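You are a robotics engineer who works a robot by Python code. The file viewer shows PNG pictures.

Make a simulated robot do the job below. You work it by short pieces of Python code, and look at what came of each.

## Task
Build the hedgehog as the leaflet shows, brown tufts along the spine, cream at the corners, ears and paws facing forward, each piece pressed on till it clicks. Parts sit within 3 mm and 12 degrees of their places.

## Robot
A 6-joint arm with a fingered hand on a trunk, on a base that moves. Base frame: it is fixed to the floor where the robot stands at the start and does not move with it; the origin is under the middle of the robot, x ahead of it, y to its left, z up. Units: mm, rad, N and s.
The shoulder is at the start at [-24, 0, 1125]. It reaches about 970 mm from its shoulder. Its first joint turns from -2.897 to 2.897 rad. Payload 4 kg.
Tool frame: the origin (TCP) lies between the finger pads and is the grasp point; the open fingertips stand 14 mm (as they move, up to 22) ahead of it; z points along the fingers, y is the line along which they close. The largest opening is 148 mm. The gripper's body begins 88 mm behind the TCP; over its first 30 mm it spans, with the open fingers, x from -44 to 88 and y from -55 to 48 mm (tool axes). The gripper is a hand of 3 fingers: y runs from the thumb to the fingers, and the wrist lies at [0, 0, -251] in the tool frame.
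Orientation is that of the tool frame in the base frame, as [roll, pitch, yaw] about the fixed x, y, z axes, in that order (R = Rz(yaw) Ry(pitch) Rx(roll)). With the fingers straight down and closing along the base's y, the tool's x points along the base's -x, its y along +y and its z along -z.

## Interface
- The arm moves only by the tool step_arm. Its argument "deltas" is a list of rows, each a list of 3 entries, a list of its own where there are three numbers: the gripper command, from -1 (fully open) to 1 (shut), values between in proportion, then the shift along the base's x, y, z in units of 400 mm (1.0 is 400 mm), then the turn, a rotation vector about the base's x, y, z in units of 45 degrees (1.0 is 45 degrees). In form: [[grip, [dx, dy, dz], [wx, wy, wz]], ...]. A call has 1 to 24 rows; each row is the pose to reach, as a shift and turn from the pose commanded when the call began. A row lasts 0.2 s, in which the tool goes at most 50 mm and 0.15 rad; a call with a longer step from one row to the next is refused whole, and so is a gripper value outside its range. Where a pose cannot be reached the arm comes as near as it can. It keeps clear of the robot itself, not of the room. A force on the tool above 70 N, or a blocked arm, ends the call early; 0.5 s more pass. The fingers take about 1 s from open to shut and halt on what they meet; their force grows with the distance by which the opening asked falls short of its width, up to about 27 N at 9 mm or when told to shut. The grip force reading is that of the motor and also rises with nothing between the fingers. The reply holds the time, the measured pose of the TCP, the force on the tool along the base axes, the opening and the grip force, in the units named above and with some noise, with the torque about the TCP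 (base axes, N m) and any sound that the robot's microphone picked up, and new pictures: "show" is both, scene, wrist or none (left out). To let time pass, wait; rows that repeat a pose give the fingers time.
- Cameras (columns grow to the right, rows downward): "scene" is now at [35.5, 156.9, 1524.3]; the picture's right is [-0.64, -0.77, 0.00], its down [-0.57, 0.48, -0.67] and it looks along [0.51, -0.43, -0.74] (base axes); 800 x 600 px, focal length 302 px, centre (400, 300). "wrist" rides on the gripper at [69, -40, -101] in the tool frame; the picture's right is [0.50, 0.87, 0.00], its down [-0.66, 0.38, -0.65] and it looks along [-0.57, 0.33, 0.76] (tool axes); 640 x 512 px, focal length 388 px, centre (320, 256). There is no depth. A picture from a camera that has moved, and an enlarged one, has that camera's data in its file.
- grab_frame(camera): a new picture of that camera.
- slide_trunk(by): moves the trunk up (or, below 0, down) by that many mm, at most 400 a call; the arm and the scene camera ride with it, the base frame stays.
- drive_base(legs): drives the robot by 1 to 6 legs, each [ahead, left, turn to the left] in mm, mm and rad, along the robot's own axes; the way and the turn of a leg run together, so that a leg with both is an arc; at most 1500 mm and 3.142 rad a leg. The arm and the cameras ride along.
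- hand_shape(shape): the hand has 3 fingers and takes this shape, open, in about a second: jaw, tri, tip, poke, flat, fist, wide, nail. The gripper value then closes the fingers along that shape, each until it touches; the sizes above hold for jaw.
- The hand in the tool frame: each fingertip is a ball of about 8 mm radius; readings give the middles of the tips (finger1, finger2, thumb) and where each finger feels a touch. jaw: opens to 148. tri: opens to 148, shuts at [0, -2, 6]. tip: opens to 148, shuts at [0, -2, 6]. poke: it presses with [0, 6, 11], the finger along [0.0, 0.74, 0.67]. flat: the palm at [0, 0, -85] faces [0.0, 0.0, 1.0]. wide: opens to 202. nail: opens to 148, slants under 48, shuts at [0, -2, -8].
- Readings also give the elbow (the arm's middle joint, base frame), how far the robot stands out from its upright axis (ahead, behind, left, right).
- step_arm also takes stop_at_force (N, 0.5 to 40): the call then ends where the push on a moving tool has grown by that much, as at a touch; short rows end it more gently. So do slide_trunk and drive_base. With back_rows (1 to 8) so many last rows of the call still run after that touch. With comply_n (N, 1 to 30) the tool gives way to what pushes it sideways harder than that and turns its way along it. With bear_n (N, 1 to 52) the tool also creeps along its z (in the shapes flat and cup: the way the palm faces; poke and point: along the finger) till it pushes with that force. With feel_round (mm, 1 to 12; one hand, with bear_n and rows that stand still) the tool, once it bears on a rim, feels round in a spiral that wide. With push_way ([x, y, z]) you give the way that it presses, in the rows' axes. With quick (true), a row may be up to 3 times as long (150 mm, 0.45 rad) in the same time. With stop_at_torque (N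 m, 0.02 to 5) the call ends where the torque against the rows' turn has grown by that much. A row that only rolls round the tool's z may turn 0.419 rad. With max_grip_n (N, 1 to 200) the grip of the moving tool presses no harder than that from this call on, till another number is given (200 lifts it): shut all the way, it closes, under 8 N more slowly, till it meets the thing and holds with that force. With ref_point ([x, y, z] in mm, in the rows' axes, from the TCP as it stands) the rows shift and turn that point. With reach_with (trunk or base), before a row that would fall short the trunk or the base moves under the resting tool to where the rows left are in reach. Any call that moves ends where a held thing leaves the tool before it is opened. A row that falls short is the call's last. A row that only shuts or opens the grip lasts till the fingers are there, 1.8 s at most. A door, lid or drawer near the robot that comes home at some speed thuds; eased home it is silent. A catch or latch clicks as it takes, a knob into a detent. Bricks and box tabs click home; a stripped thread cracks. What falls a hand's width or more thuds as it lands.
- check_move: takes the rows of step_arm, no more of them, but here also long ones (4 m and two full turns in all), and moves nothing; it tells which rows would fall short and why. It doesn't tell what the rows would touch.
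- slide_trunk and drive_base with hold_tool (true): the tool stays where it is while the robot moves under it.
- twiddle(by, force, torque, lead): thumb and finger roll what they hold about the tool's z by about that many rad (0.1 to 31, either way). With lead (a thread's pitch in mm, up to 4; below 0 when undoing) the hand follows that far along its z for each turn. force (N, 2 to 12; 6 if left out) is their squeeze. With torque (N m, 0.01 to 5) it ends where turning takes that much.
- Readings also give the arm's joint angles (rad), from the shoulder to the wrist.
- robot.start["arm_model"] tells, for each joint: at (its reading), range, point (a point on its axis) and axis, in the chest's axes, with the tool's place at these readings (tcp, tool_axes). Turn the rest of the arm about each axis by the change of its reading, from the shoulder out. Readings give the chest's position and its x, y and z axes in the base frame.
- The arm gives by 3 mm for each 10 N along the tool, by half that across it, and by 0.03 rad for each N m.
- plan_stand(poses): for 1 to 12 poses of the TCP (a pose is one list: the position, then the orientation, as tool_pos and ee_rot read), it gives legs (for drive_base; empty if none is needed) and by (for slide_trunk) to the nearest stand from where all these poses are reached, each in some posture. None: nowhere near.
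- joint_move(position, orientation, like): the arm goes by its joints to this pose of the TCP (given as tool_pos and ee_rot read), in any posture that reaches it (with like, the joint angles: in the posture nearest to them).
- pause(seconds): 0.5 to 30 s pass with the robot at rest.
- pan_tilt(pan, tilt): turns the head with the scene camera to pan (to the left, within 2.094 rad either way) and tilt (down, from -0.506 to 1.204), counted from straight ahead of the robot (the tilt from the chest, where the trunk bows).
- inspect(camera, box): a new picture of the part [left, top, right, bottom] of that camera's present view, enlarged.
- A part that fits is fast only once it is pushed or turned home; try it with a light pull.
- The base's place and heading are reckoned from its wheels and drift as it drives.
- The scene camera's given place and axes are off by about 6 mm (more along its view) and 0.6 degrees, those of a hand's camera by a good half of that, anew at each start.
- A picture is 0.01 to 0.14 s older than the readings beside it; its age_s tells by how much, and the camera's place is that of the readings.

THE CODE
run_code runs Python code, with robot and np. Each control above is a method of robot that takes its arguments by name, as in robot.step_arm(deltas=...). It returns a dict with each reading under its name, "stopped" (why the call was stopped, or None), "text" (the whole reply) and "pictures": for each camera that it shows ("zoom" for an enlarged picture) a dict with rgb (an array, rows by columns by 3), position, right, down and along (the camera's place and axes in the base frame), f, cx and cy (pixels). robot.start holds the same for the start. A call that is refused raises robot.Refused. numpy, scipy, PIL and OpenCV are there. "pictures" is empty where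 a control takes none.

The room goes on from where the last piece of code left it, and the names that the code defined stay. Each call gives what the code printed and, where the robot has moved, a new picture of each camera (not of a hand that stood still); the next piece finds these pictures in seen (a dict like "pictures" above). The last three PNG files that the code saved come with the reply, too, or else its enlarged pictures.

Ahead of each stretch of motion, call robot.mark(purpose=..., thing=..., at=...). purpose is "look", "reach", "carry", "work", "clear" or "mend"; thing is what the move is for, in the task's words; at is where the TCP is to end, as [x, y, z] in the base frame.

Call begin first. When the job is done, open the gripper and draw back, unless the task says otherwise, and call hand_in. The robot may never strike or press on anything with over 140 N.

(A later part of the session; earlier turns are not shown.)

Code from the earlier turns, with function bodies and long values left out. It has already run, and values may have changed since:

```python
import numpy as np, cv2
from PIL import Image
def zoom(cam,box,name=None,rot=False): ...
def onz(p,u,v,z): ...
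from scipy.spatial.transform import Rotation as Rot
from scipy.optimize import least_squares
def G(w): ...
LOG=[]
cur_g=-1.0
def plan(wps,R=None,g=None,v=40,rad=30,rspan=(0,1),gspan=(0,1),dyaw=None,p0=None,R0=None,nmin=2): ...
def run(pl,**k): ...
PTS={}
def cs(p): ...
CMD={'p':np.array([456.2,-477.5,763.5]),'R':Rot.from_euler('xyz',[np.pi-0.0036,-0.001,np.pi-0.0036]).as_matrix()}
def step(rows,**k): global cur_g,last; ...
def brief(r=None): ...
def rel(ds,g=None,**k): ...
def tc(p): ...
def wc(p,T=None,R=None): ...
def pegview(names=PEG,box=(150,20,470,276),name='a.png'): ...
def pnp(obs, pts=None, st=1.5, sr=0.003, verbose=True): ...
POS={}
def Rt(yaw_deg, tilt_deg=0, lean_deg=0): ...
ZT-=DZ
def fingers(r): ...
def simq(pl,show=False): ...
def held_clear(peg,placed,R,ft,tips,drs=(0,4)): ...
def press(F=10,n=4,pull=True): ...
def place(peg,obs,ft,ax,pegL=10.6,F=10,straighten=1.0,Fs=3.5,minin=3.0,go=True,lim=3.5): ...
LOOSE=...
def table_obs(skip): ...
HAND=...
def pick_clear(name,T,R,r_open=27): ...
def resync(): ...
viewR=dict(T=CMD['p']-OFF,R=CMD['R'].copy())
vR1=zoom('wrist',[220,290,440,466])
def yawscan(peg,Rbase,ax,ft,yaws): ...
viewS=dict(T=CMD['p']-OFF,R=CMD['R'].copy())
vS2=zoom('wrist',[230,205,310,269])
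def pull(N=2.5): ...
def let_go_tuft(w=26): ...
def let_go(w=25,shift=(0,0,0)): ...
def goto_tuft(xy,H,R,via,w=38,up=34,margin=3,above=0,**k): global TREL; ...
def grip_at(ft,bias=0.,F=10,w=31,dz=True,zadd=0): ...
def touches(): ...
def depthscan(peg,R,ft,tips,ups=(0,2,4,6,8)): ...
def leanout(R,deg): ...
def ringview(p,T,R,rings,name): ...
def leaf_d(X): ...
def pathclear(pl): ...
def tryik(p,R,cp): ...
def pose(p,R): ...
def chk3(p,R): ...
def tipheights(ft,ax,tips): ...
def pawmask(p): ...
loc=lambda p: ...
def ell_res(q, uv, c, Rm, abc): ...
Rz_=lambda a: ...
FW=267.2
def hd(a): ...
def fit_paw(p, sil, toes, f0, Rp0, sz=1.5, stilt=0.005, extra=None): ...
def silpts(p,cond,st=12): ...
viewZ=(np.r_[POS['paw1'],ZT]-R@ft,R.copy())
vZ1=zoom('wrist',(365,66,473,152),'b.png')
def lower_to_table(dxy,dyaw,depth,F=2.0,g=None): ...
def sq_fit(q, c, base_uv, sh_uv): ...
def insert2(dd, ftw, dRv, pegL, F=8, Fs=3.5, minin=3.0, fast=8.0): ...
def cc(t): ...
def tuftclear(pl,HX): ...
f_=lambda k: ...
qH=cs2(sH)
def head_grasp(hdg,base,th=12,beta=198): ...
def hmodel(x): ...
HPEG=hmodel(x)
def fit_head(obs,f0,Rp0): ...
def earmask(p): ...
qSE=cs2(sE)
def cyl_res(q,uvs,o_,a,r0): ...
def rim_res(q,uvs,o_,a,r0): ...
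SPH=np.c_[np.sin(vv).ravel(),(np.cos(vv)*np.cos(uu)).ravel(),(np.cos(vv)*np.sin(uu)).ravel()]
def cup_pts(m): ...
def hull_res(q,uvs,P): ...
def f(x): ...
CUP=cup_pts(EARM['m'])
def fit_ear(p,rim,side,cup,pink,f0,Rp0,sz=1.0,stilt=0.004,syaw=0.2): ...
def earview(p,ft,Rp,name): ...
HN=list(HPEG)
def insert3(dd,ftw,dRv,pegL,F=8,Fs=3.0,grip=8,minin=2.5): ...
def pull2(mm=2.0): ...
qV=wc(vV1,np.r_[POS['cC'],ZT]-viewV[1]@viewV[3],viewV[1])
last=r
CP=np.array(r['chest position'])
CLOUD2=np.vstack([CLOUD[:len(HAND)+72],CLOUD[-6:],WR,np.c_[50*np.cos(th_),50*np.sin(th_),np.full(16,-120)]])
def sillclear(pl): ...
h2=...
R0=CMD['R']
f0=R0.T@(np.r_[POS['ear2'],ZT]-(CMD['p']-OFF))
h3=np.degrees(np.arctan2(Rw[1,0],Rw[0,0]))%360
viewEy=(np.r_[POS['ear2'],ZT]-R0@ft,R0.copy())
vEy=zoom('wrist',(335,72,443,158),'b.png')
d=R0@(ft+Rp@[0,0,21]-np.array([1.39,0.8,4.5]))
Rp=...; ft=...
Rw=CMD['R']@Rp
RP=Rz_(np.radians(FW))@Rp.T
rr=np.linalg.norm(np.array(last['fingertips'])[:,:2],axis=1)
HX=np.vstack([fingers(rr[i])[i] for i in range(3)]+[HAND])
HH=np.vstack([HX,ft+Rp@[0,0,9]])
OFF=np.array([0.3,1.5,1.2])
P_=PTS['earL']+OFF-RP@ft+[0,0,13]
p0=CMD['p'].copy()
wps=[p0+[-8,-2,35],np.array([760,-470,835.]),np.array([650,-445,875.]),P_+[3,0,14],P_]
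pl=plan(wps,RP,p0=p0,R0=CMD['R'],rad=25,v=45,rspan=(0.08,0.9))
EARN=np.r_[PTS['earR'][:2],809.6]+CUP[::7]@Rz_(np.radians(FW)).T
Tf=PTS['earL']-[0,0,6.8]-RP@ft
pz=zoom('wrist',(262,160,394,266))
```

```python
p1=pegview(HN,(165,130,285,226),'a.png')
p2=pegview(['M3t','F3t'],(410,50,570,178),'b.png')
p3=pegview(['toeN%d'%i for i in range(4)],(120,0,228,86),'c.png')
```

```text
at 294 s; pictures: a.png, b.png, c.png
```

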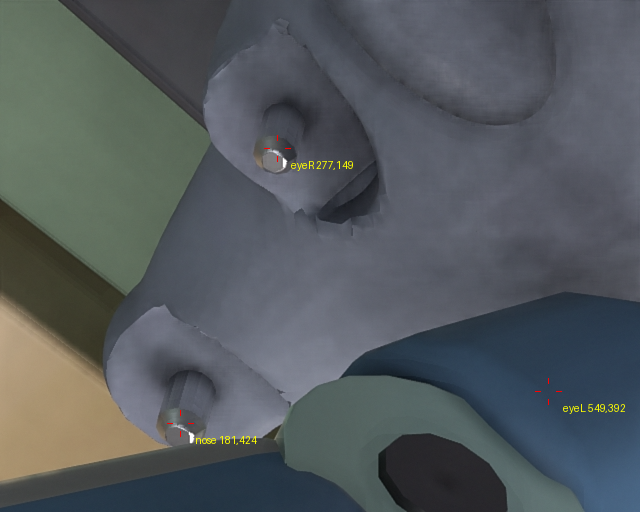

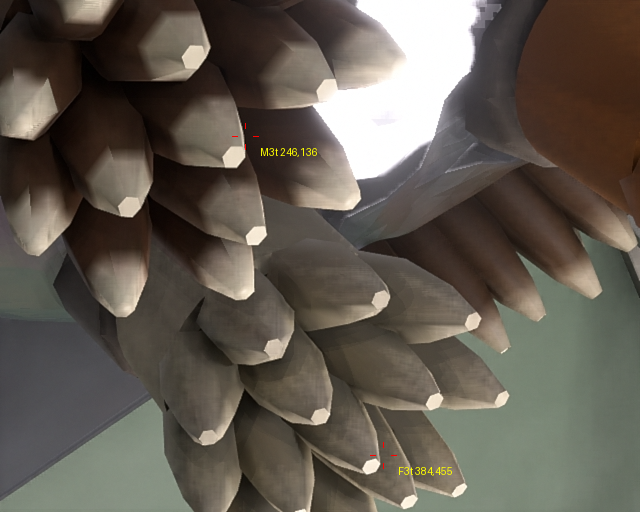

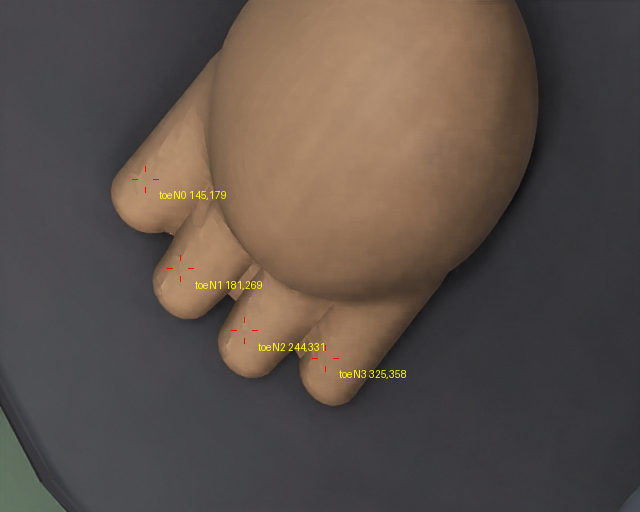

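```python
ft,Rp=fit_ear(pz,[(214,170),(232,146),(258,134),(290,130),(320,136),(345,154)],[(206,205)],[(215,342),(230,372),(245,398),(272,434),(300,462),(330,480),(362,487),(390,481),(407,462),(413,438)],None,ft,Rp,sz=0.4,stilt=0.04,syaw=0.1)
obs=[(p1,{'eyeR':(274,161),'nose':(180,435)}),(p2,{'M3t':(233,157),'F3t':(371,466)}),(p3,{'toeN0':(149,196),'toeN1':(187,285),'toeN2':(251,346),'toeN3':(332,374)}),(pz,{'earL':(275,120)})]
T,R=pnp(obs,st=2.,sr=0.005);Rw=R@Rp
pg=onz(wc(pz,T,R),275,120,PTS['earL'][2]);dd=pg-(T+R@ft)
print('heading',np.degrees(np.arctan2(Rw[1,0],Rw[0,0]))%360,'up',Rw[:,2],'to peg',dd,pg,PTS['earL'],'OFF',CMD['p']-T)
dRv=Rot.from_matrix(Rz_(np.radians(FW))@Rw.T).as_rotvec()*0.8
if np.linalg.norm(dd[:2])<3.5 and np.linalg.norm(dRv)<0.09:
    h=insert3(dd,R@ft,dRv,6.8,F=7,grip=7);print(h)
    if h: pull2(1.5)
pz=zoom('wrist',(262,166,388,267));earview(pz,ft,Rp,'a.png')
```

```text
foot [ 2.26 -0.76 25.56] exp [ 2.06 -0.19 25.57] rot deg [-0.98  0.15  0.14] rms 0.48
pnp dT [-0.53  1.05  0.32] dR [-1.25  3.31  0.69] res px [ 2.92 -0.35  1.17 -2.51 -1.37 -1.61  1.54  2.3   2.29  0.54 -0.92 -0.23 -2.05  0.38 -2.44 -0.16 -0.98  2.08]
heading 267.37545297207816 up [ 0.02 -0.    1.  ] to peg [  1.13  -0.83 -13.29] [ 602.39 -429.    816.35] [ 602.48 -429.19  816.35] OFF [0.83 0.45 0.88]
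clock=296.5 | tool_pos=[601.7, -430.6, 837.6] | ee_rot=[3.056, -0.016, 1.89] | wrist_force=[-1.7, 1.0, 0.7] | moment=[0.0, 0.04, 0.01] | gripper_width=14.3 | finger_force=7.4 | fingertips=[[10.3, 5.4, 4.5], [-8.0, 5.4, 4.0], [-0.3, -11.4, 3.8]] | joint angles=[-0.096, 0.195, 0.0, 2.192, 0.037, 0.487, -0.251]
   stopped: stopped in row 8: the force on the tool changed by as much as was asked; the commanded pose now lies on the row's line, as far along as the tool got {'touch': [[4.9, 2.7, 4.7], [-1.5, 5.0, 5.0], [2.9, -7.1, 4.2]], 'heard': 'snap', 'stopped in row 8': "the force on the tool changed by as much as was asked; the commanded pose now lies on the row's line, as far along as the tool got"}
went 19.3 of 20.1
snap
pull [-0.92, 0.57, -1.53] [0.2, 0.8, -1.8] [601.5, -430.5, 838.1] None [[5.0, 3.1, 5.0], [-1.4, 4.9, 5.0], [3.0, -6.9, 3.6]] None
at 297 s; pictures: scene, wrist, a.png
```

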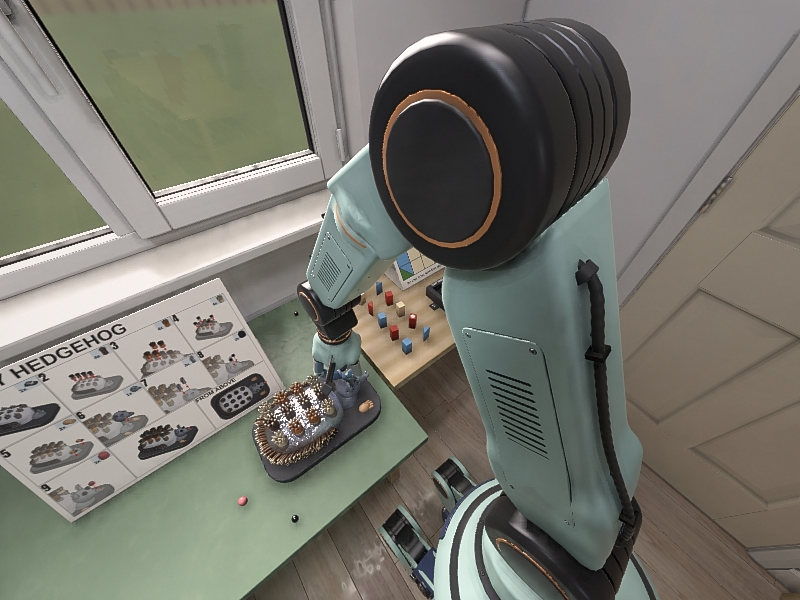

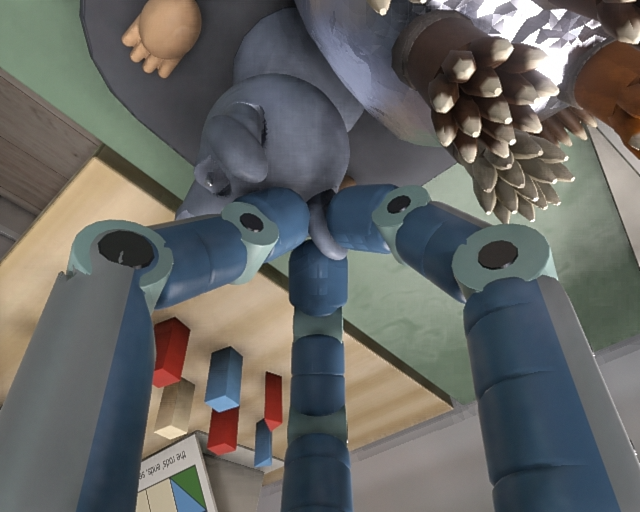

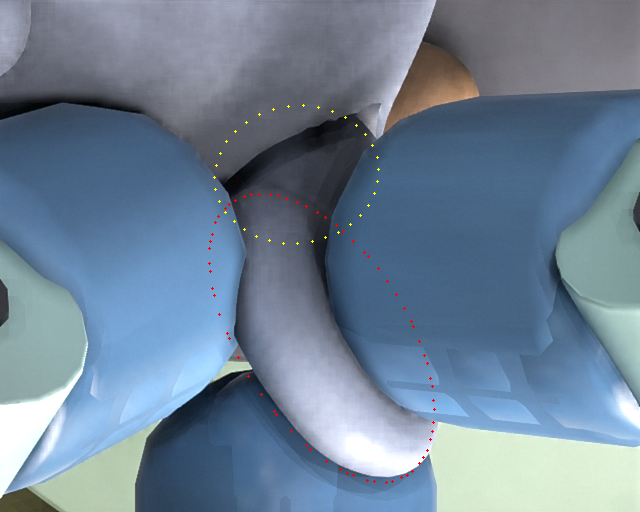

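```python
LOOSE.pop('ear2')
let_go(21,(-0.6,0.8,1.5))
for i,r_ in enumerate(LOG):
    t=np.array(r_['fingertips']);rr_=np.linalg.norm(t[:,:2],axis=1)
    if rr_.max()-rr_.min()>3.5 or (rr_.min()<11.5 and r_['clock']<270): print(i,r_['clock'],t.tolist(),r_['gripper_width'],r_['finger_force'],r_.get('touch'))
print(robot.start['text'][:1500])
```

```text
clock=298.9 | tool_pos=[601.2, -431.4, 838.5] | ee_rot=[3.056, -0.017, 1.891] | wrist_force=[0.0, 0.2, -0.8] | moment=[-0.02, -0.01, -0.01] | gripper_width=21.2 | finger_force=0.0 | fingertips=[[16.5, 8.5, 5.1], [-15.8, 8.9, 6.0], [-0.4, -17.9, 5.8]] | joint angles=[-0.098, 0.188, 0.0, 2.192, 0.035, 0.494, -0.246]
0 7.4 [[29.2, 16.4, 5.8], [-29.8, 17.2, 5.5], [0.2, -45.2, 6.3]] 63.5 0.2 None
5 17.6 [[12.8, 8.8, 4.5], [-12.9, 9.0, 5.7], [-0.5, -11.6, 5.5]] 15.3 14.9 [[7.6, 7.0, 5.1], [-9.6, 7.4, 4.5], [0.4, -7.6, 5.3]]
6 18.4 [[12.8, 8.8, 4.5], [-12.9, 9.0, 5.7], [-0.5, -11.6, 5.5]] 14.9 15.4 [[8.0, 7.2, 5.0], [-9.4, 7.2, 4.6], [0.1, -7.1, 5.6]]
7 19.1 [[12.8, 8.8, 4.5], [-12.9, 9.0, 5.7], [-0.5, -11.6, 5.5]] 14.4 15.1 [[8.3, 7.2, 5.6], [-9.4, 7.0, 4.9], [0.0, -7.2, 5.9]]
27 54.6 [[8.7, 4.7, 5.7], [-8.4, 4.6, 5.6], [0.3, -9.6, 5.9]] 2.6 0.0 None
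39 76.9 [[14.3, 6.4, 3.4], [-14.8, 5.1, 4.4], [0.2, -11.6, 2.5]] 23.8 9.8 [[10.4, 6.2, 4.1], [-9.2, 5.9, 3.5], [-0.5, -5.9, 6.9]]
40 77.9 [[14.3, 6.4, 3.4], [-14.8, 5.1, 4.4], [0.2, -11.6, 2.5]] 23.4 9.3 [[10.4, 5.4, 3.8], [-9.3, 6.2, 4.3], [0.0, -6.0, 5.9]]
41 80.1 [[14.4, 6.9, 4.2], [-15.1, 7.1, 3.6], [-0.4, -11.1, 1.9]] 23.8 9.8 [[9.7, 7.0, 3.1], [-9.3, 6.5, 3.9], [0.0, -4.6, 4.7]]
42 80.9 [[15.2, 5.8, 3.3], [-15.1, 7.1, 3.6], [0.3, -12.5, 2.4]] 23.8 9.3 [[10.4, 7.1, 3.9], [-9.2, 6.3, 3.7], [0.3, -6.0, 6.4]]
45 87.5 [[10.8, 6.8, 5.7], [-14.4, 8.2, 4.9], [-0.7, -16.4, 5.5]] 17.8 9.8 [[6.9, 3.5, 3.2], [-9.8, 4.5, 5.6], [-1.1, -11.3, 5.4]]
46 90.2 [[11.2, 5.9, 5.0], [-14.4, 8.2, 4.9], [0.4, -16.7, 4.7]] 17.7 10.2 [[7.2, 2.1, 3.4], [-9.5, 4.1, 5.3], [-0.6, -11.4, 5.5]]
47 92.6 [[11.8, 5.7, 5.9], [-13.9, 6.9, 5.0], [0.4, -16.7, 4.7]] 17.6 10.2 [[6.5, 2.8, 4.4], [-10.5, 3.6, 4.5], [-1.3, -11.7, 6.0]]
48 93.4 [[11.8, 5.7, 5.9], [-13.9, 6.9, 5.0], [0.4, -16.7, 4.7]] 17.5 10.1 [[7.0, 3.2, 4.4], [-9.4, 4.3, 4.7], [-1.3, -12.2, 6.0]]
52 102.2 [[11.7, 6.7, 5.3], [-15.1, 7.8, 4.6], [-0.2, -15.9, 5.6]] 17.9 7.9 [[7.9, 3.7, 3.4], [-10.2, 3.5, 6.4], [-0.8, -10.1, 5.8]]
57 112.6 [[18.3, 11.2, 6.5], [-17.5, 10.1, 6.2], [0.1, -13.4, 6.1]] 17.9 0.0 [None, None, [1.1, -5.8, 8.1]]
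58 113.7 [[17.5, 10.2, 6.1], [-15.7, 8.9, 5.0], [0.9, -9.4, 5.9]] 14.5 4.0 [[11.7, 7.7, 7.1], [-8.8, 8.3, 2.9], [1.1, -4.1, 6.9]]
59 116.8 [[16.8, 9.3, 4.3], [-14.9, 8.3, 4.5], [-0.3, -10.3, 4.7]] 15.7 4.5 [[12.5, 8.5, 6.3], [-8.9, 7.2, 2.9], [2.3, -4.4, 5.8]]
60 119.1 [[16.8, 9.3, 4.3], [-15.0, 9.2, 4.9], [0.0, -10.0, 6.1]] 15.1 4.5 [[11.0, 7.4, 6.0], [-8.4, 8.9, 3.2], [1.5, -4.0, 6.1]]
61 120.0 [[16.0, 9.6, 4.9], [-15.0, 9.2, 4.9], [0.7, -9.8, 5.4]] 15.1 4.8 [[11.0, 8.0, 6.1], [-9.8, 7.8, 3.0], [0.6, -3.9, 6.4]]
62 120.9 [[16.0, 9.6, 4.9], [-15.5, 7.7, 5.5], [0.2, -10.3, 5.8]] 14.9 5.0 [[10.9, 7.1, 6.7], [-9.5, 7.4, 2.8], [-0.1, -3.7, 6.9]]
63 121.8 [[17.2, 8.5, 5.2], [-15.5, 7.7, 5.5], [0.2, -10.3, 5.8]] 14.6 5.2 [[11.0, 6.5, 5.2], [-8.7, 7.5, 2.8], [1.1, -4.8, 6.7]]
67 128.6 [[15.2, 9.4, 6.2], [-12.1, 6.8, 4.5], [0.3, -15.7, 5.9]] 16.1 8.0 [[10.8, 4.4, 7.5], [-6.9, 5.4, 3.5], [2.1, -11.4, 7.0]]
73 142.2 [[13.8, 10.0, 3.8], [-11.0, 7.4, 3.2], [-0.9, -17.7, 3.3]] 23.9 8.3 [[11.2, 4.6, 3.9], [-6.0, 3.2, 1.2], [2.4, -11.0, 4.4]]
74 143.5 [[15.4, 7.8, 5.6], [-12.0, 6.6, 3.2], [-0.4, -17.0, 4.5]] 21.2 5.7 [[10.6, 4.7, 4.8], [-6.2, 2.9, 2.0], [1.8, -12.0, 6.3]]
108 206.0 [[12.1, 7.0, 3.2], [-12.5, 6.3, 4.6], [0.4, -18.4, 5.0]] 21.3 5.4 [[6.9, 3.5, 6.3], [-8.8, 2.6, 5.6], [-1.2, -11.8, 4.7]]
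109 208.2 [[12.7, 6.3, 3.8], [-12.0, 8.0, 5.3], [0.4, -18.4, 5.0]] 20.3 5.3 [[8.6, 3.3, 6.2], [-8.7, 2.9, 6.2], [-0.8, -12.5, 6.0]]
110 210.1 [[12.7, 6.3, 3.8], [-12.6, 6.4, 4.8], [0.4, -18.4, 5.0]] 21.6 5.2 [[7.4, 2.3, 5.1], [-8.7, 3.4, 5.1], [-0.1, -12.1, 5.0]]
111 212.4 [[10.9, 6.4, 3.9], [-12.8, 6.4, 3.2], [0.4, -18.4, 5.0]] 22.0 5.2 [[6.4, 3.2, 6.4], [-8.8, 3.7, 5.2], [-1.4, -12.1, 5.8]]
112 213.2 [[13.3, 7.5, 5.1], [-12.5, 6.8, 4.7], [0.4, -18.4, 5.0]] 21.0 3.9 [[9.3, 3.2, 6.0], [-9.3, 2.3, 6.0], [-1.3, -11.6, 6.3]]
113 214.3 [[12.2, 7.0, 5.5], [-13.1, 6.7, 5.7], [0.4, -18.4, 5.0]] 20.0 2.5 [[6.7, 3.8, 7.6], [-9.3, 1.7, 6.9], [-1.0, -12.4, 7.5]]
clock: 0.0
tool_pos: [325.5, -113.9, 1021.7]
ee_rot: [3.141, -0.001, -3.141]
wrist_force: [-0.1, -0.6, -0.1]
moment: [0.0, -0.02, 0.01]
gripper_width: 147.8
finger_force: 0.1
shape: jaw
fingertips: [[71.0, 41.2, 5.7], [-70.3, 41.8, 5.6], [0.4, -81.9, 5.8]]
joint angles: [0.333, 0.033, 0.0, 2.194, 0.061, 0.789, -1.944]
elbow: [70.9, -18.9, 1490.4]
trunk travel left (down, up): [-275.0, 42.0]
robot x, y, heading: [-0.6, -1.0, 0.002]
stands out: [409.0, 278.0, 358.0, 260.0]
chest position: [-54.0, -0.1, 1129.0]
chest axes: [[0.9912, 0.0, -0.1322], [0.0, 1.0, 0.0], [0.1322, 0.0, 0.9912]]
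head pan, tilt: [-0.7, 0.84]
at 299 s; pictures: scene, wrist
```

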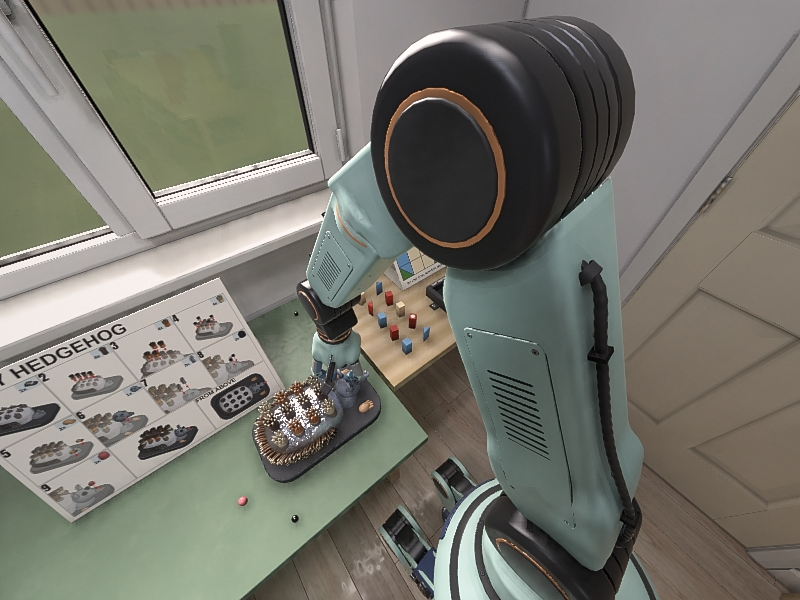

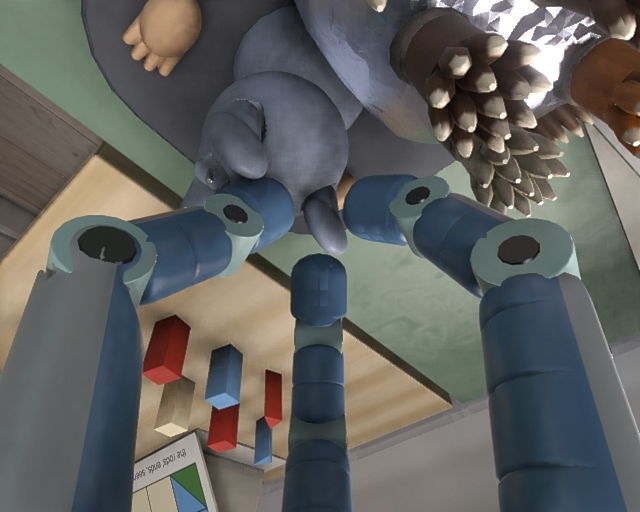

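```python
def knob_pts(r0,h,c,n=40):
    a=np.linspace(0,2*np.pi,n,endpoint=False);P=[np.c_[r0*np.cos(a),r0*np.sin(a),np.full(n,0.2)]]
    for t in np.linspace(0,np.pi/2,14): P.append(np.c_[r0*np.cos(t)*np.cos(a),r0*np.cos(t)*np.sin(a),np.full(n,h+c*np.sin(t))])
    return np.vstack(P)
qZ=wc(vZ1,*viewZ);qEy=wc(vEy,*viewEy)
KV=[(qEy,1,[(199,245),(208,205),(235,165),(275,136),(325,125),(365,136),(405,175),(432,215),(442,265),(435,310),(405,355),(360,381),(315,389),(270,376),(232,340),(208,295)],.1),
    (qZ,0,[(196,240),(207,195),(238,155),(280,131),(320,124),(360,135),(400,167),(428,212),(442,260),(434,305),(405,350),(360,382),(315,393),(270,381),(235,350),(208,300)],.1),
    (qV,1,[(225,208),(255,178),(290,157),(330,149),(365,154),(388,168),(412,220),(423,265),(415,305),(385,343),(335,365),(290,359),(255,335),(233,295),(222,245)],.1),
    (qSE,1,[(251,282),(258,264),(282,256),(305,263),(316,280),(321,302),(310,319),(288,325),(266,320),(255,303)],.25)]
def f(x):
    P=knob_pts(*x[:3]);out=[]
    for i,(q,e,uv,w) in enumerate(KV):
        o=np.r_[x[3+2*e:5+2*e],ZT]+np.array(q['right'])*x[7+2*i]+np.array(q['down'])*x[8+2*i]
        out+=list(hull_res(q,uv,o+P)/w)+list(x[7+2*i:9+2*i]/(1 if i<3 else 3))
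    return np.array(out)
s=least_squares(f,np.r_[5.5,7,4,POS['eye1'],POS['eye2'],np.zeros(8)]);print(s.x,np.sqrt((s.fun**2).mean()));EYE=s.x[:3].copy();POS['eye1']=s.x[3:5].copy();POS['eye2']=s.x[5:7].copy()
qN1=wc(vS2,viewS['T'],viewS['R']);qN2=wc(vR1,viewR['T'],viewR['R'])
NV=[(qN1,[(177,220),(205,188),(255,171),(300,167),(350,173),(400,195),(172,280),(167,335),(175,385),(205,428),(255,455),(305,461),(355,452),(400,427),(425,392)],.1),
    (qN2,[(53,175),(62,148),(85,127),(112,121),(138,129),(155,155),(167,185),(163,212),(143,234),(110,244),(80,236),(62,212)],.15),
    (qH,[(697,478),(708,452),(737,438),(762,446),(777,470),(770,498),(740,515),(712,506)],.25)]
def f(x):
    P=knob_pts(*x[:3]);out=[]
    for i,(q,uv,w) in enumerate(NV):
        o=np.r_[x[3:5],ZT]+np.array(q['right'])*x[5+2*i]+np.array(q['down'])*x[6+2*i]
        out+=list(hull_res(q,uv,o+P)/w)+list(x[5+2*i:7+2*i]/1.5)
    return np.array(out)
s=least_squares(f,np.r_[7,8,5,POS['nose'],np.zeros(6)]);print(s.x,np.sqrt((s.fun**2).mean()));NOSE=s.x[:3].copy();POS['nose']=s.x[3:5].copy()
pw=zoom('wrist',(170,70,370,230),'a.png')
```

```text
[   5.99    5.52    5.87  452.26 -221.03  900.95 -449.53   -0.67    0.52    0.     -0.12   -0.9     0.32   -0.52   -1.65] 0.7753741819941876
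[   7.37    8.01    5.85  538.8  -154.85   -0.09   -0.85   -2.35   -1.      1.37   -3.01] 0.9986730141798386
at 299 s; pictures: a.png
```

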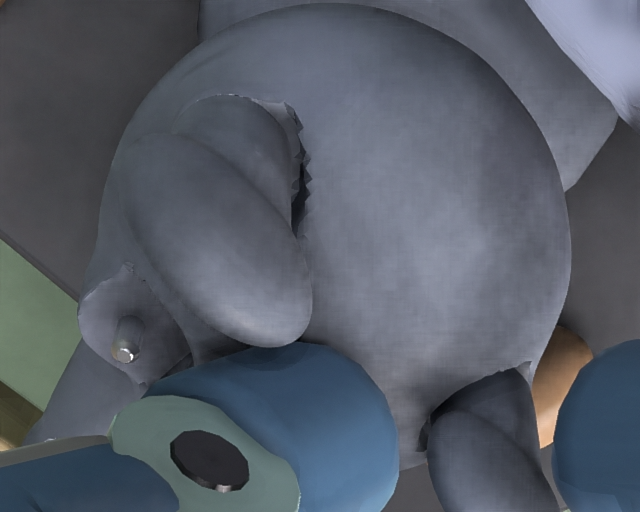

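```python
def surf_head():
    P=[SPH*[25.5,25.1,26.0]+[-4.5,0,20.6]]
    for fw,rad,zc in ((5,21.5,20.3),(13,17.5,19.8),(21,13.8,19.3),(29,10.5,18.8),(37,8.3,18.3),(44,7.5,17.5)): P.append(SPH[::2]*rad+[fw,0,zc])
    P=np.vstack(P)
    for n,zs,rr_ in (('eyeL',34.4,7.3),('eyeR',34.4,7.3),('nose',24.4,8.5)):
        P=P[~((np.linalg.norm(P[:,:2]-HPEG[n][:2],axis=1)<rr_)&(P[:,2]>zs))]
    return P[P[:,2]>20]
SH=surf_head()
a_=np.linspace(0,2*np.pi,24,endpoint=False)
EARL=np.vstack([CUP[::3]]+[np.c_[6*np.cos(a_),6*np.sin(a_),np.full(24,z)] for z in (3,6,9,12)])
SE=np.vstack([EARL+[-6.5,19.55,34.3],EARL+[-6.5,-19.55,34.3]])
from scipy.spatial import cKDTree
KH,KE=cKDTree(SH),cKDTree(SE)
def fing(r,z=4.8):
    F=fingers(r).copy();F[:,:8,2]+=(z-F[:,:1,2])*np.linspace(1,0,8,endpoint=False);return F
RAD=np.r_[np.linspace(8,9,8),np.full(16,9.5)]
def knob_grasp(R_,K,zlow=8.2):
    # TCP relative to the knob's foot so that three balls (r 8) touch it, the lowest zlow above the foot
    def f(x):
        B=fing(x[3])[:,0]@R_.T+x[:3];rad=np.linalg.norm(B[:,:2],axis=1);dz=np.maximum(B[:,2]-K[1],0)
        return np.r_[np.hypot(rad,dz)-(K[0]+7.3),B[:,2].min()-zlow]
    x=least_squares(f,[0,0,14,13]).x;return x[:3],x[3]
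for th in (12,15,17,20):
    for L in (45,55,60,65,70,75):
        R_=Rt(L-30,th,L);t_,r_=knob_grasp(R_,EYE);F=fing(r_)@R_.T+t_;res=None
        for zb in np.arange(46,34.2,-0.25):
            X=F+np.r_[HPEG['eyeL'][:2],zb]
            dh=(KH.query(X)[0]-RAD).min();de=(KE.query(X)[0]-RAD).min()
            if min(dh,de)<0: break
        print(th,L,'engage',round(40.2-zb,1),'head',round(dh,1),'ear',round(de,1),end=' | ')
    print('\n  tips',F[:,0,2].round(1),'r',round(r_,1))
for dx in (0,-50,-110):
    for L in (202,208):
        print(dx,L,tryik(PTS['eyeR']+[0,0,10],Rt(L-30,17,L),CP+[dx,0,0])[0],tryik(np.r_[POS['eye2'],750],Rt(L-30,17,L),CP+[dx,0,0]))
print(tryik(PTS['eyeL']+[0,0,10],Rt(302,17,332),CP),tryik(np.r_[POS['eye1'],750],Rt(30,17,60),CP))
```

```text
12 45 engage 0.7 head -0.1 ear 1.1 | 12 55 engage 1.2 head -0.2 ear 0.7 | 12 60 engage 1.5 head -0.1 ear 1.2 | 12 65 engage 2.0 head -0.1 ear 1.6 | 12 70 engage -4.3 head 5.7 ear -0.0 | 12 75 engage -5.8 head 7.5 ear -1.7 | 
  tips [ 8.2 12.1  8.2] r 12.6
15 45 engage 2.0 head -0.2 ear 2.4 | 15 55 engage 2.2 head -0.1 ear 2.3 | 15 60 engage 2.7 head -0.1 ear 2.6 | 15 65 engage 3.0 head -0.0 ear 1.9 | 15 70 engage -1.0 head 3.8 ear -0.0 | 15 75 engage -5.8 head 8.4 ear -1.4 | 
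  tips [ 8.2 13.1  8.2] r 12.5
17 45 engage 2.7 head -0.2 ear 3.4 | 17 55 engage 3.0 head -0.1 ear 3.2 | 17 60 engage 3.5 head -0.1 ear 3.4 | 17 65 engage 3.7 head -0.0 ear 2.0 | 17 70 engage 4.2 head -0.2 ear 0.5 | 17 75 engage -5.8 head 8.9 ear -1.1 | 
  tips [ 8.2 13.7  8.2] r 12.4
20 45 engage 3.7 head -0.0 ear 4.6 | 20 55 engage 4.2 head -0.1 ear 4.7 | 20 60 engage 4.5 head -0.0 ear 3.7 | 20 65 engage 4.7 head -0.0 ear 2.4 | 20 70 engage 5.2 head -0.1 ear 1.0 | 20 75 engage -5.8 head 9.0 ear -0.7 | 
  tips [ 8.2 14.5  8.2] r 12.3
0 202 [-0.01  0.1   0.    2.47  0.79  0.15 -2.19] (array([ 0.  ,  0.87,  0.  ,  1.17,  0.18,  0.64, -1.56]), np.float64(2.911973486429396e-13))
0 208 [ 0.02  0.11  0.    2.46  0.86  0.19 -2.38] (array([ 0.01,  0.88,  0.  ,  1.15,  0.23,  0.67, -1.7 ]), np.float64(4.163464640820796e-13))
-50 202 [-0.    0.19  0.    2.31  0.54  0.21 -1.94] (array([ 0.  ,  1.04,  0.  ,  0.81,  0.15,  0.83, -1.51]), np.float64(1.318777969290354e-13))
-50 208 [ 0.02  0.19  0.    2.3   0.63  0.25 -2.14] (array([ 0.01,  1.06,  0.  ,  0.77,  0.19,  0.86, -1.64]), np.float64(1.2240744995015863e-12))
-110 202 [-0.    0.29  0.    2.11  0.38  0.29 -1.77] (array([ 0.  ,  1.33,  0.  ,  0.21,  0.12,  1.06, -1.46]), np.float64(18.33077506931418))
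-110 208 [ 0.01  0.29  0.    2.1   0.46  0.33 -1.96] (array([ 0.01,  1.33,  0.  ,  0.21,  0.16,  1.07, -1.58]), np.float64(20.38439897920714))
(array([0.02, 0.37, 0.  , 1.94, 0.18, 0.91, 2.45]), np.float64(3.178072653446689e-13)) (array([-0.82,  0.55,  0.  ,  2.05, -0.3 ,  0.73,  2.14]), np.float64(2.582001584688332e-12))
at 299 s; pictures: none, as the robot has not moved
```

```python
THING='eye';OFF=np.array([0.3,1.0,1.2])
RF=Rt(175,16,205);TK,rk=knob_grasp(RF,EYE);print(TK,rk)
T_=np.r_[POS['eye2'],ZT]+TK+OFF
p0=CMD['p'].copy();wps=[p0+[0,0,36],np.array([690,-455,870.]),np.array([850,-458,800.]),T_+[-2,-1,15]]
pl=plan(wps,RF,G(27),p0=p0,R0=CMD['R'],rad=25,v=45,rspan=(0.1,0.8),gspan=(0.15,0.5));assert simq(pl);pathclear(pl);sillclear(pl);tuftclear(pl,CLOUD2)
robot.mark(purpose='reach',thing='eye',at=[float(x) for x in T_])
r=run(pl);brief()
pz=zoom('wrist',(267,160,375,246));Image.fromarray(np.clip(pz['rgb']*1.6,0,255).astype(np.uint8)).save('a.png')
```

```text
[-2.34 -1.09 14.53] 12.478551823231705
rows 17 max err 0.0 min|q6| 0.52 q4 max 2.18 q7 -1.65 -0.23 max step 0.19 end [ 0.    0.85  0.    1.17  0.18  0.69 -1.61]
leaflet [149, 153, 155, 147, 136, 124, 113, 103, 97, 96, 99, 97, 95, 93, 91, 90, 89]
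sill,wall [(261, 320), (261, 320), (256, 315), (239, 298), (215, 271), (187, 241), (160, 213), (139, 186), (121, 161), (98, 136), (76, 113), (56, 91), (45, 69), (34, 53), (29, 41), (23, 33), (21, 29)]
tufts [3, 10, 19, 27, 38, 53, 68, 81, 94, 101, 117, 139, 153, 162, 170, 175, 178]
clock=302.7 | tool_pos=[895.5, -450.7, 764.5] | ee_rot=[3.0, 0.237, 3.039] | wrist_force=[0.4, 0.1, -0.1] | moment=[0.03, -0.01, 0.02] | gripper_width=27.3 | finger_force=0.1 | fingertips=[[17.7, 10.6, 5.9], [-17.4, 9.7, 6.0], [-0.4, -21.2, 6.3]] | joint angles=[0.007, 0.853, 0.0, 1.169, 0.187, 0.689, -1.614]
at 303 s; pictures: scene, wrist, a.png
```

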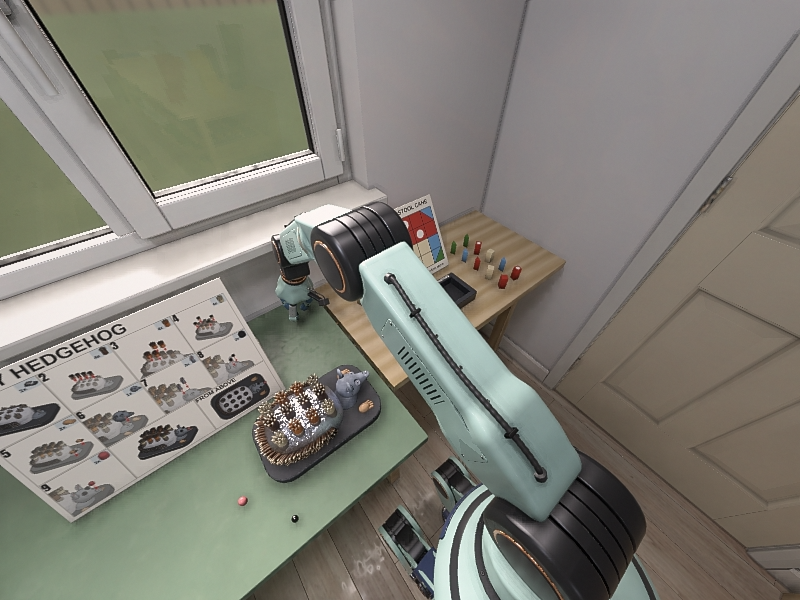

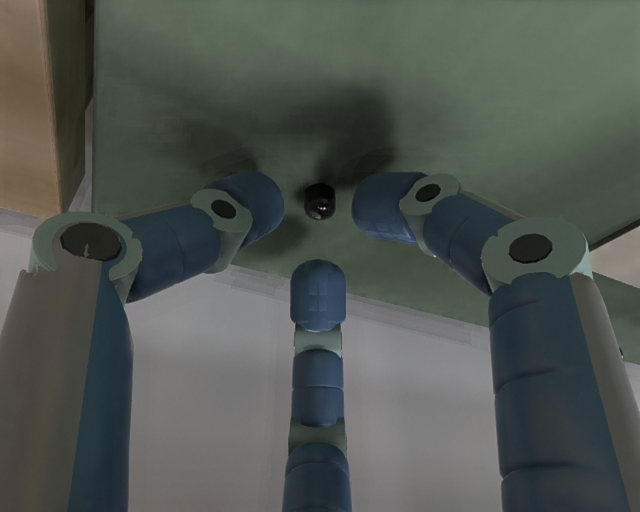

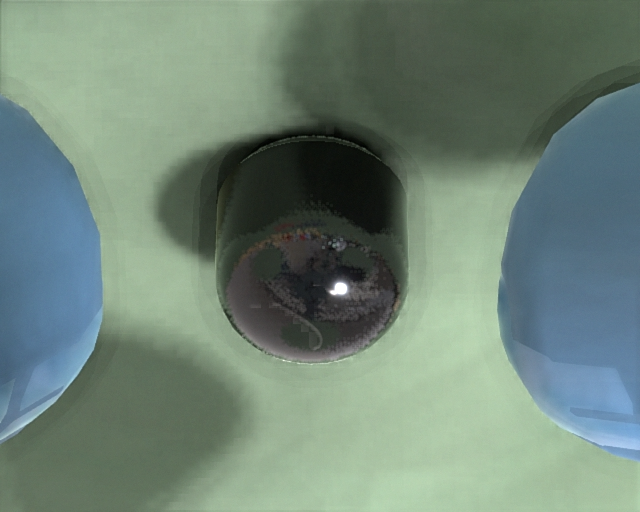

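```python
def fit_knob(p,uv,K,f0,a0,sz=1.0,stilt=0.004,extra=None):
    q=tc(p);P=knob_pts(*K,n=60);a0=np.array(a0)/np.linalg.norm(a0);b1=np.cross(a0,[1,0,0]);b1/=np.linalg.norm(b1);b2=np.cross(a0,b1);B=np.c_[b1,b2,a0]
    def f(x):
        Rk=B@Rot.from_rotvec([x[3],x[4],0]).as_matrix()
        out=np.r_[hull_res(q,uv,x[:3]+P@Rk.T)/0.08*np.sqrt(min(1,8/len(uv))),(x[:3]-f0)@a0/sz,x[3:5]/stilt]
        return out if extra is None else np.r_[out,extra(x[:3],Rk[:,2])]
    s=least_squares(f,np.r_[f0,0,0],x_scale=[1,1,1,.05,.05]);x=s.x;a=(B@Rot.from_rotvec([x[3],x[4],0]).as_matrix())[:,2]
    print('foot',x[:3],'exp',f0,'axis world',CMD['R']@a,'rms',np.sqrt((s.fun**2).mean()).round(2));return x[:3],a
R0=CMD['R'];f0=R0.T@(np.r_[POS['eye2'],ZT]-(CMD['p']-OFF));ax=R0.T@[0,0,1.]
ft,ax=fit_knob(pz,[(218,195),(240,163),(275,143),(315,136),(355,144),(388,167),(406,198),(409,250),(406,298),(385,335),(350,357),(312,364),(272,356),(238,331),(219,293),(216,245)],EYE,f0,ax)
d=R0@ft+TK;print(d)
def lower2(d,w,F=1.8):
    depth=-d[2];tgt=CMD['p'][:2]+d[:2];Rk=CMD['R'].copy();g0=cur_g
    zs=[depth*.25,depth*.5,depth*.72,depth-2.3,depth-1.0,depth+0.3,depth+1.6,depth+2.8]
    rows=[[float(g0+(G(w)-g0)*min(1,(i+1)/3)),[float(d[0]*min(1,(i+1)/2)/400),float(d[1]*min(1,(i+1)/2)/400),float(-z/400)],[0,0,0]] for i,z in enumerate(zs)]
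    z0=last['tool_pos'][2];r=step(rows,stop_at_force=F);CMD['p'][:2]=tgt;CMD['R']=Rk;brief();print('went',z0-r['tool_pos'][2],'of',depth);return r
assert np.linalg.norm(d[:2])<5
r=lower2(d+[0,0,1.3],17)
pz=zoom('wrist',(267,180,375,266));Image.fromarray(np.clip(pz['rgb']*1.6,0,255).astype(np.uint8)).save('a.png')
```

```text
foot [ 2.57 -1.22 29.18] exp [ 3.07 -1.7  29.72] axis world [-0.  0.  1.] rms 0.61
[  2.38   1.36 -14.3 ]
clock=304.8 | tool_pos=[897.8, -449.0, 752.3] | ee_rot=[3.0, 0.238, 3.039] | wrist_force=[0.1, 0.4, 0.2] | moment=[0.01, 0.02, -0.03] | gripper_width=17.0 | finger_force=0.1 | fingertips=[[14.1, 7.7, 6.6], [-13.1, 8.0, 6.7], [0.4, -15.7, 6.5]] | joint angles=[0.003, 0.876, 0.0, 1.157, 0.187, 0.677, -1.613]
   stopped: stopped in row 8: the force on the tool changed by as much as was asked; the commanded pose now lies on the row's line, as far along as the tool got {'touch': [None, None, [5.3, -17.0, 15.3]], 'stopped in row 8': "the force on the tool changed by as much as was asked; the commanded pose now lies on the row's line, as far along as the tool got"}
went 12.200000000000045 of 12.995659777343892
at 305 s; pictures: scene, wrist, a.png
```

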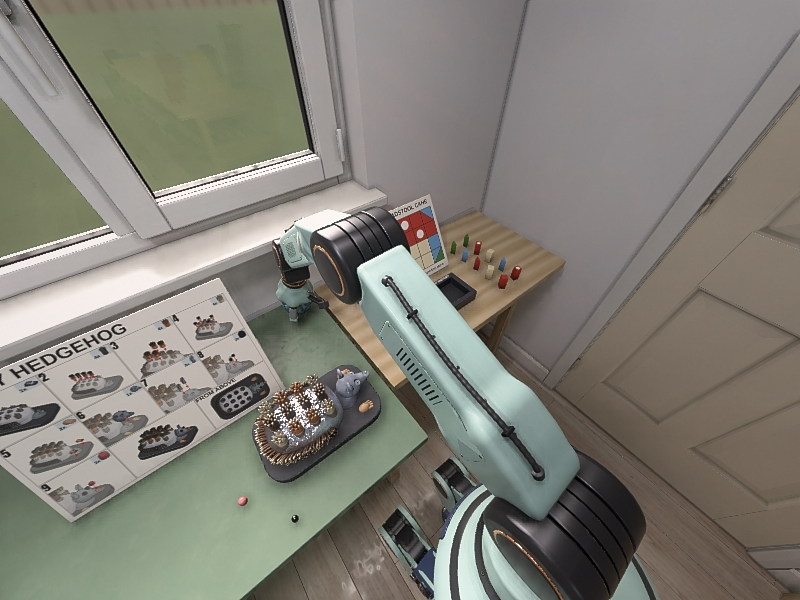

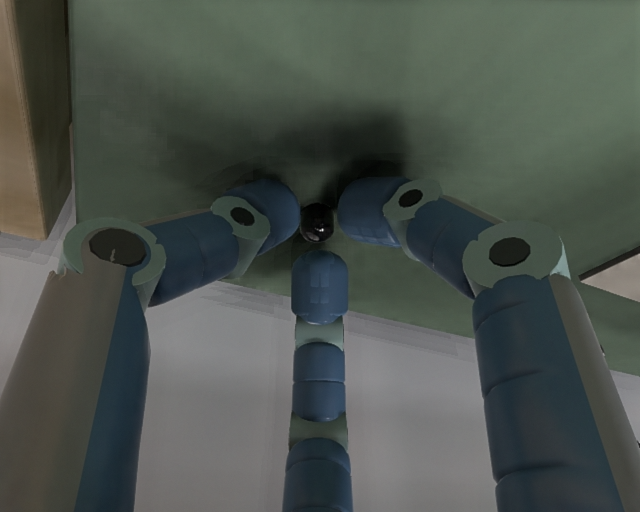

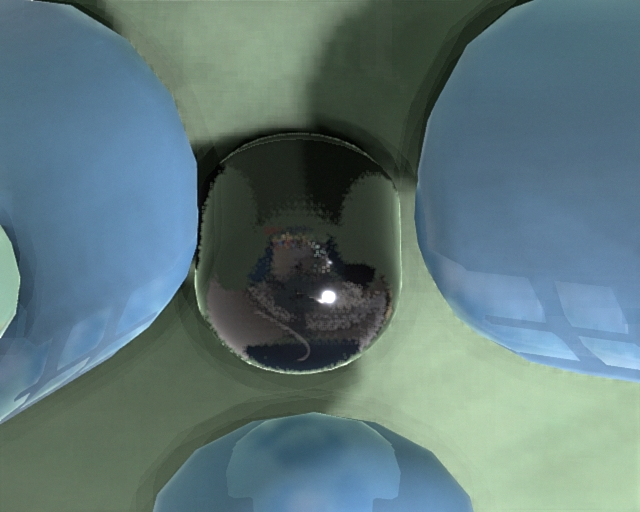

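```python
R0=CMD['R'];ax=R0.T@[0,0,1.];f0=-R0.T@TK;f0=f0+ax*((np.array([5.3,-17,15.3])-f0)@ax)
ft,ax=fit_knob(pz,[(204,195),(225,160),(260,139),(300,132),(345,141),(380,164),(398,195),(402,250),(399,300),(378,342),(342,367),(300,375),(258,366),(220,338),(199,295),(197,245)],EYE,f0,ax,sz=0.5)
d=R0@ft+TK;print(d);assert np.linalg.norm(d[:2])<2.5
d[2]=-0.5;dd=list(map(float,d/400))
r=step([[G(13),dd,[0,0,0]],[1.0,dd,[0,0,0]]],max_grip_n=3);brief()
pz0=zoom('wrist',(267,180,375,266));Image.fromarray(np.clip(pz0['rgb']*1.6,0,255).astype(np.uint8)).save('a.png')
```

```text
foot [ 1.38 -1.31 17.75] exp [ 2.22 -1.28 18.32] axis world [-0. -0.  1.] rms 0.99
[ 0.67 -0.18 -3.03]
clock=306.3 | tool_pos=[899.5, -449.3, 752.4] | ee_rot=[3.0, 0.238, 3.037] | wrist_force=[-0.3, 0.6, 1.6] | moment=[-0.02, 0.01, -0.01] | gripper_width=9.1 | finger_force=2.7 | fingertips=[[9.6, 5.5, 4.6], [-9.1, 4.6, 4.6], [-0.1, -10.2, 5.0]] | joint angles=[0.003, 0.881, 0.0, 1.148, 0.187, 0.679, -1.613]
   stopped: None {'touch': [[4.3, 2.9, 7.8], [-3.9, 3.3, 8.8], [-0.5, -5.1, 9.4]]}
at 306 s; pictures: scene, wrist, a.png
```

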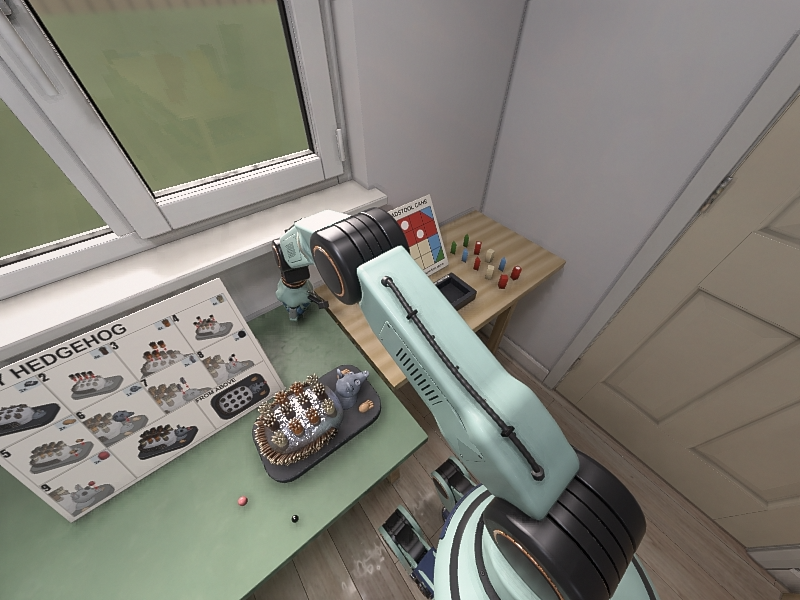

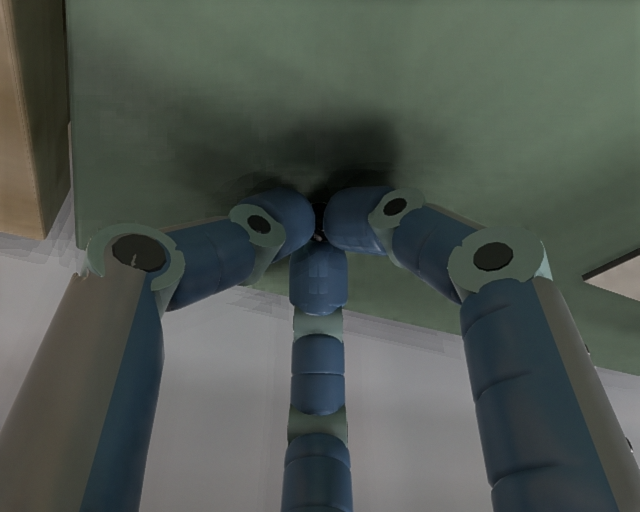

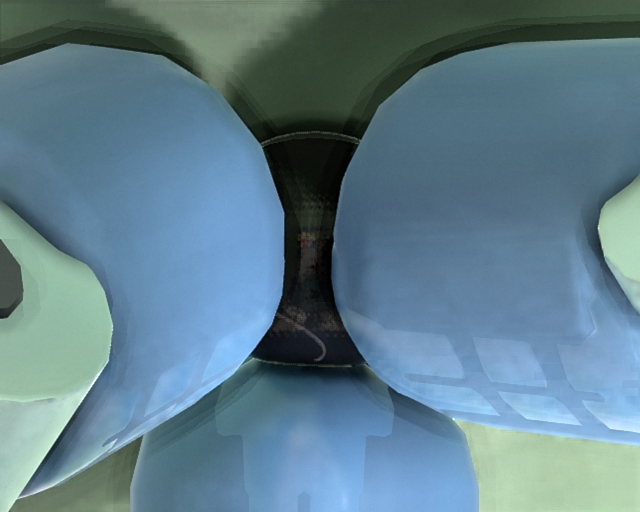

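```python
robot.mark(purpose='reach',thing='eye',at=[float(x) for x in CMD['p']-[0,0,2]])
R0=CMD['R'];ft=np.array([0.75,-1.0,17.6]);R1=Rt(175,12,205);dRv=Rot.from_matrix(R1@R0.T).as_rotvec()
cw_=R0@ft+[0,0,5.5]                       # dome centre from the TCP
up1=-R1[:,2];t1=cw_+up1*(4.0+5.5)         # new TCP: on the hand axis through the dome centre
b_=np.array([t1[0],t1[1],0]);print(b_,t1)
rv=dRv/(np.pi/4)
rows=[[G(12),list(map(float,(b_*k+[0,0,z])/400)),list(map(float,rv*k))] for k,z in ((0.3,0),(1,0),(1,-1.0),(1,-2.0),(1,-3.0),(1,-4.0),(1,-5.0))]
tgt=CMD['p']+b_;z0=last['tool_pos'][2]
r=step(rows,stop_at_force=2.0,max_grip_n=12);CMD['p'][:2]=tgt[:2];CMD['R']=R1;brief();print('went',z0-r['tool_pos'][2])
pz=zoom('wrist',(267,180,375,266));Image.fromarray(np.clip(pz['rgb']*1.6,0,255).astype(np.uint8)).save('a.png')
```

```text
[1.81 0.3  0.  ] [ 1.81  0.3  -2.44]
clock=307.9 | tool_pos=[899.9, -449.2, 751.4] | ee_rot=[3.033, 0.184, 3.043] | wrist_force=[-0.8, 0.0, 1.3] | moment=[0.02, 0.0, -0.01] | gripper_width=11.2 | finger_force=0.0 | fingertips=[[11.2, 6.1, 5.0], [-10.6, 6.7, 5.3], [-0.3, -11.9, 4.8]] | joint angles=[-0.007, 0.922, 0.0, 1.051, 0.122, 0.791, -1.548]
   stopped: stopped in row 5: the force on the tool changed by as much as was asked; the commanded pose now lies on the row's line, as far along as the tool got {'touch': [[5.1, 3.9, 9.1], [-4.7, 3.1, 7.1], None], 'stopped in row 5': "the force on the tool changed by as much as was asked; the commanded pose now lies on the row's line, as far along as the tool got"}
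went 1.0
at 308 s; pictures: scene, wrist, a.png
```

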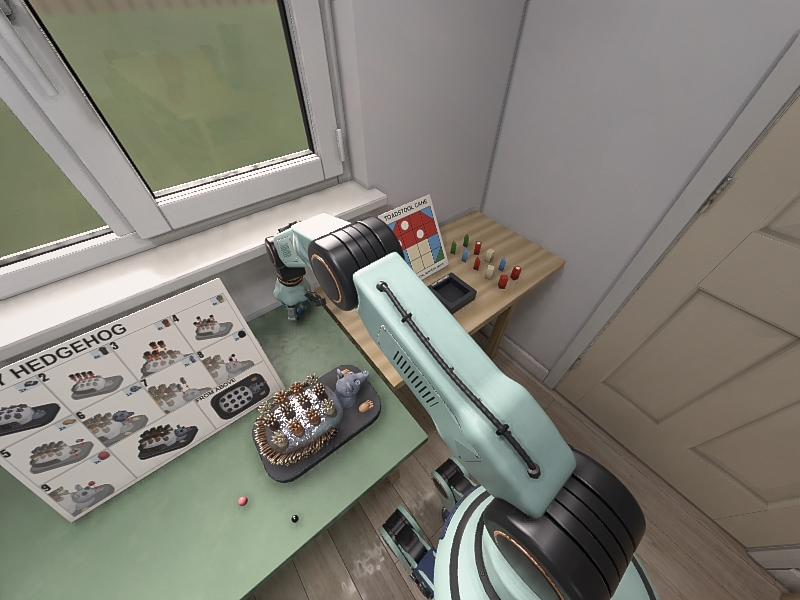

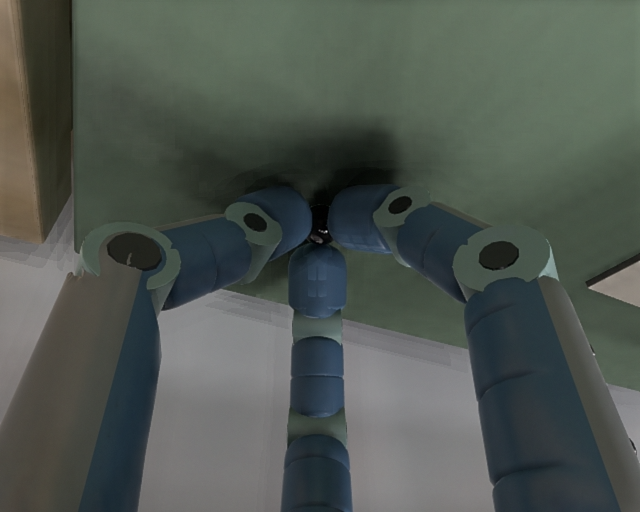

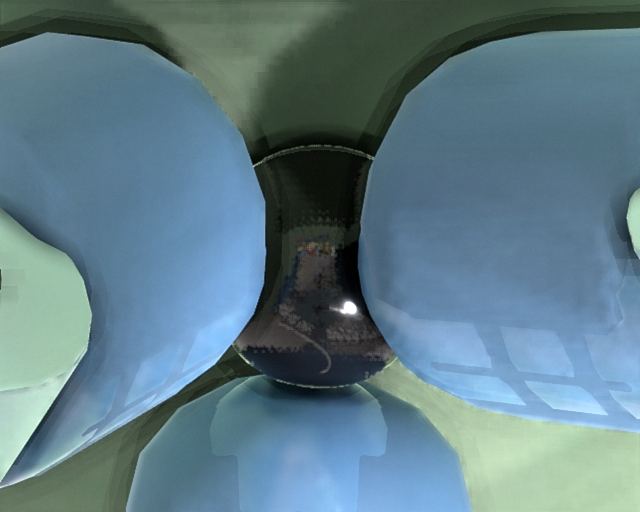

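```python
xy=CMD['p'][:2].copy();Rk=CMD['R'].copy();z0=last['tool_pos'][2]
rows=[[G(15.5),[0,0,float(z/400)],[0,0,0]] for z in (0,-0.3,-1.2,-2.2,-3.2,-4.2)]
r=step(rows,stop_at_force=2.0);CMD['p'][:2]=xy;CMD['R']=Rk;brief();print('went',z0-r['tool_pos'][2])
pz=zoom('wrist',(267,180,375,266));Image.fromarray(np.clip(pz['rgb']*1.6,0,255).astype(np.uint8)).save('a.png')
```

```text
clock=309.6 | tool_pos=[899.9, -449.5, 751.2] | ee_rot=[3.033, 0.186, 3.043] | wrist_force=[0.0, 0.0, 2.4] | moment=[-0.02, -0.02, 0.02] | gripper_width=14.2 | finger_force=0.0 | fingertips=[[11.2, 6.1, 5.0], [-11.9, 7.1, 5.6], [-1.0, -12.9, 5.4]] | joint angles=[-0.007, 0.922, 0.0, 1.051, 0.122, 0.789, -1.548]
   stopped: stopped in row 5: the force on the tool changed by as much as was asked; the commanded pose now lies on the row's line, as far along as the tool got {'touch': [None, None, [4.7, -14.7, 14.5]], 'stopped in row 5': "the force on the tool changed by as much as was asked; the commanded pose now lies on the row's line, as far along as the tool got"}
went 0.1999999999999318
at 310 s; pictures: scene, wrist, a.png
```

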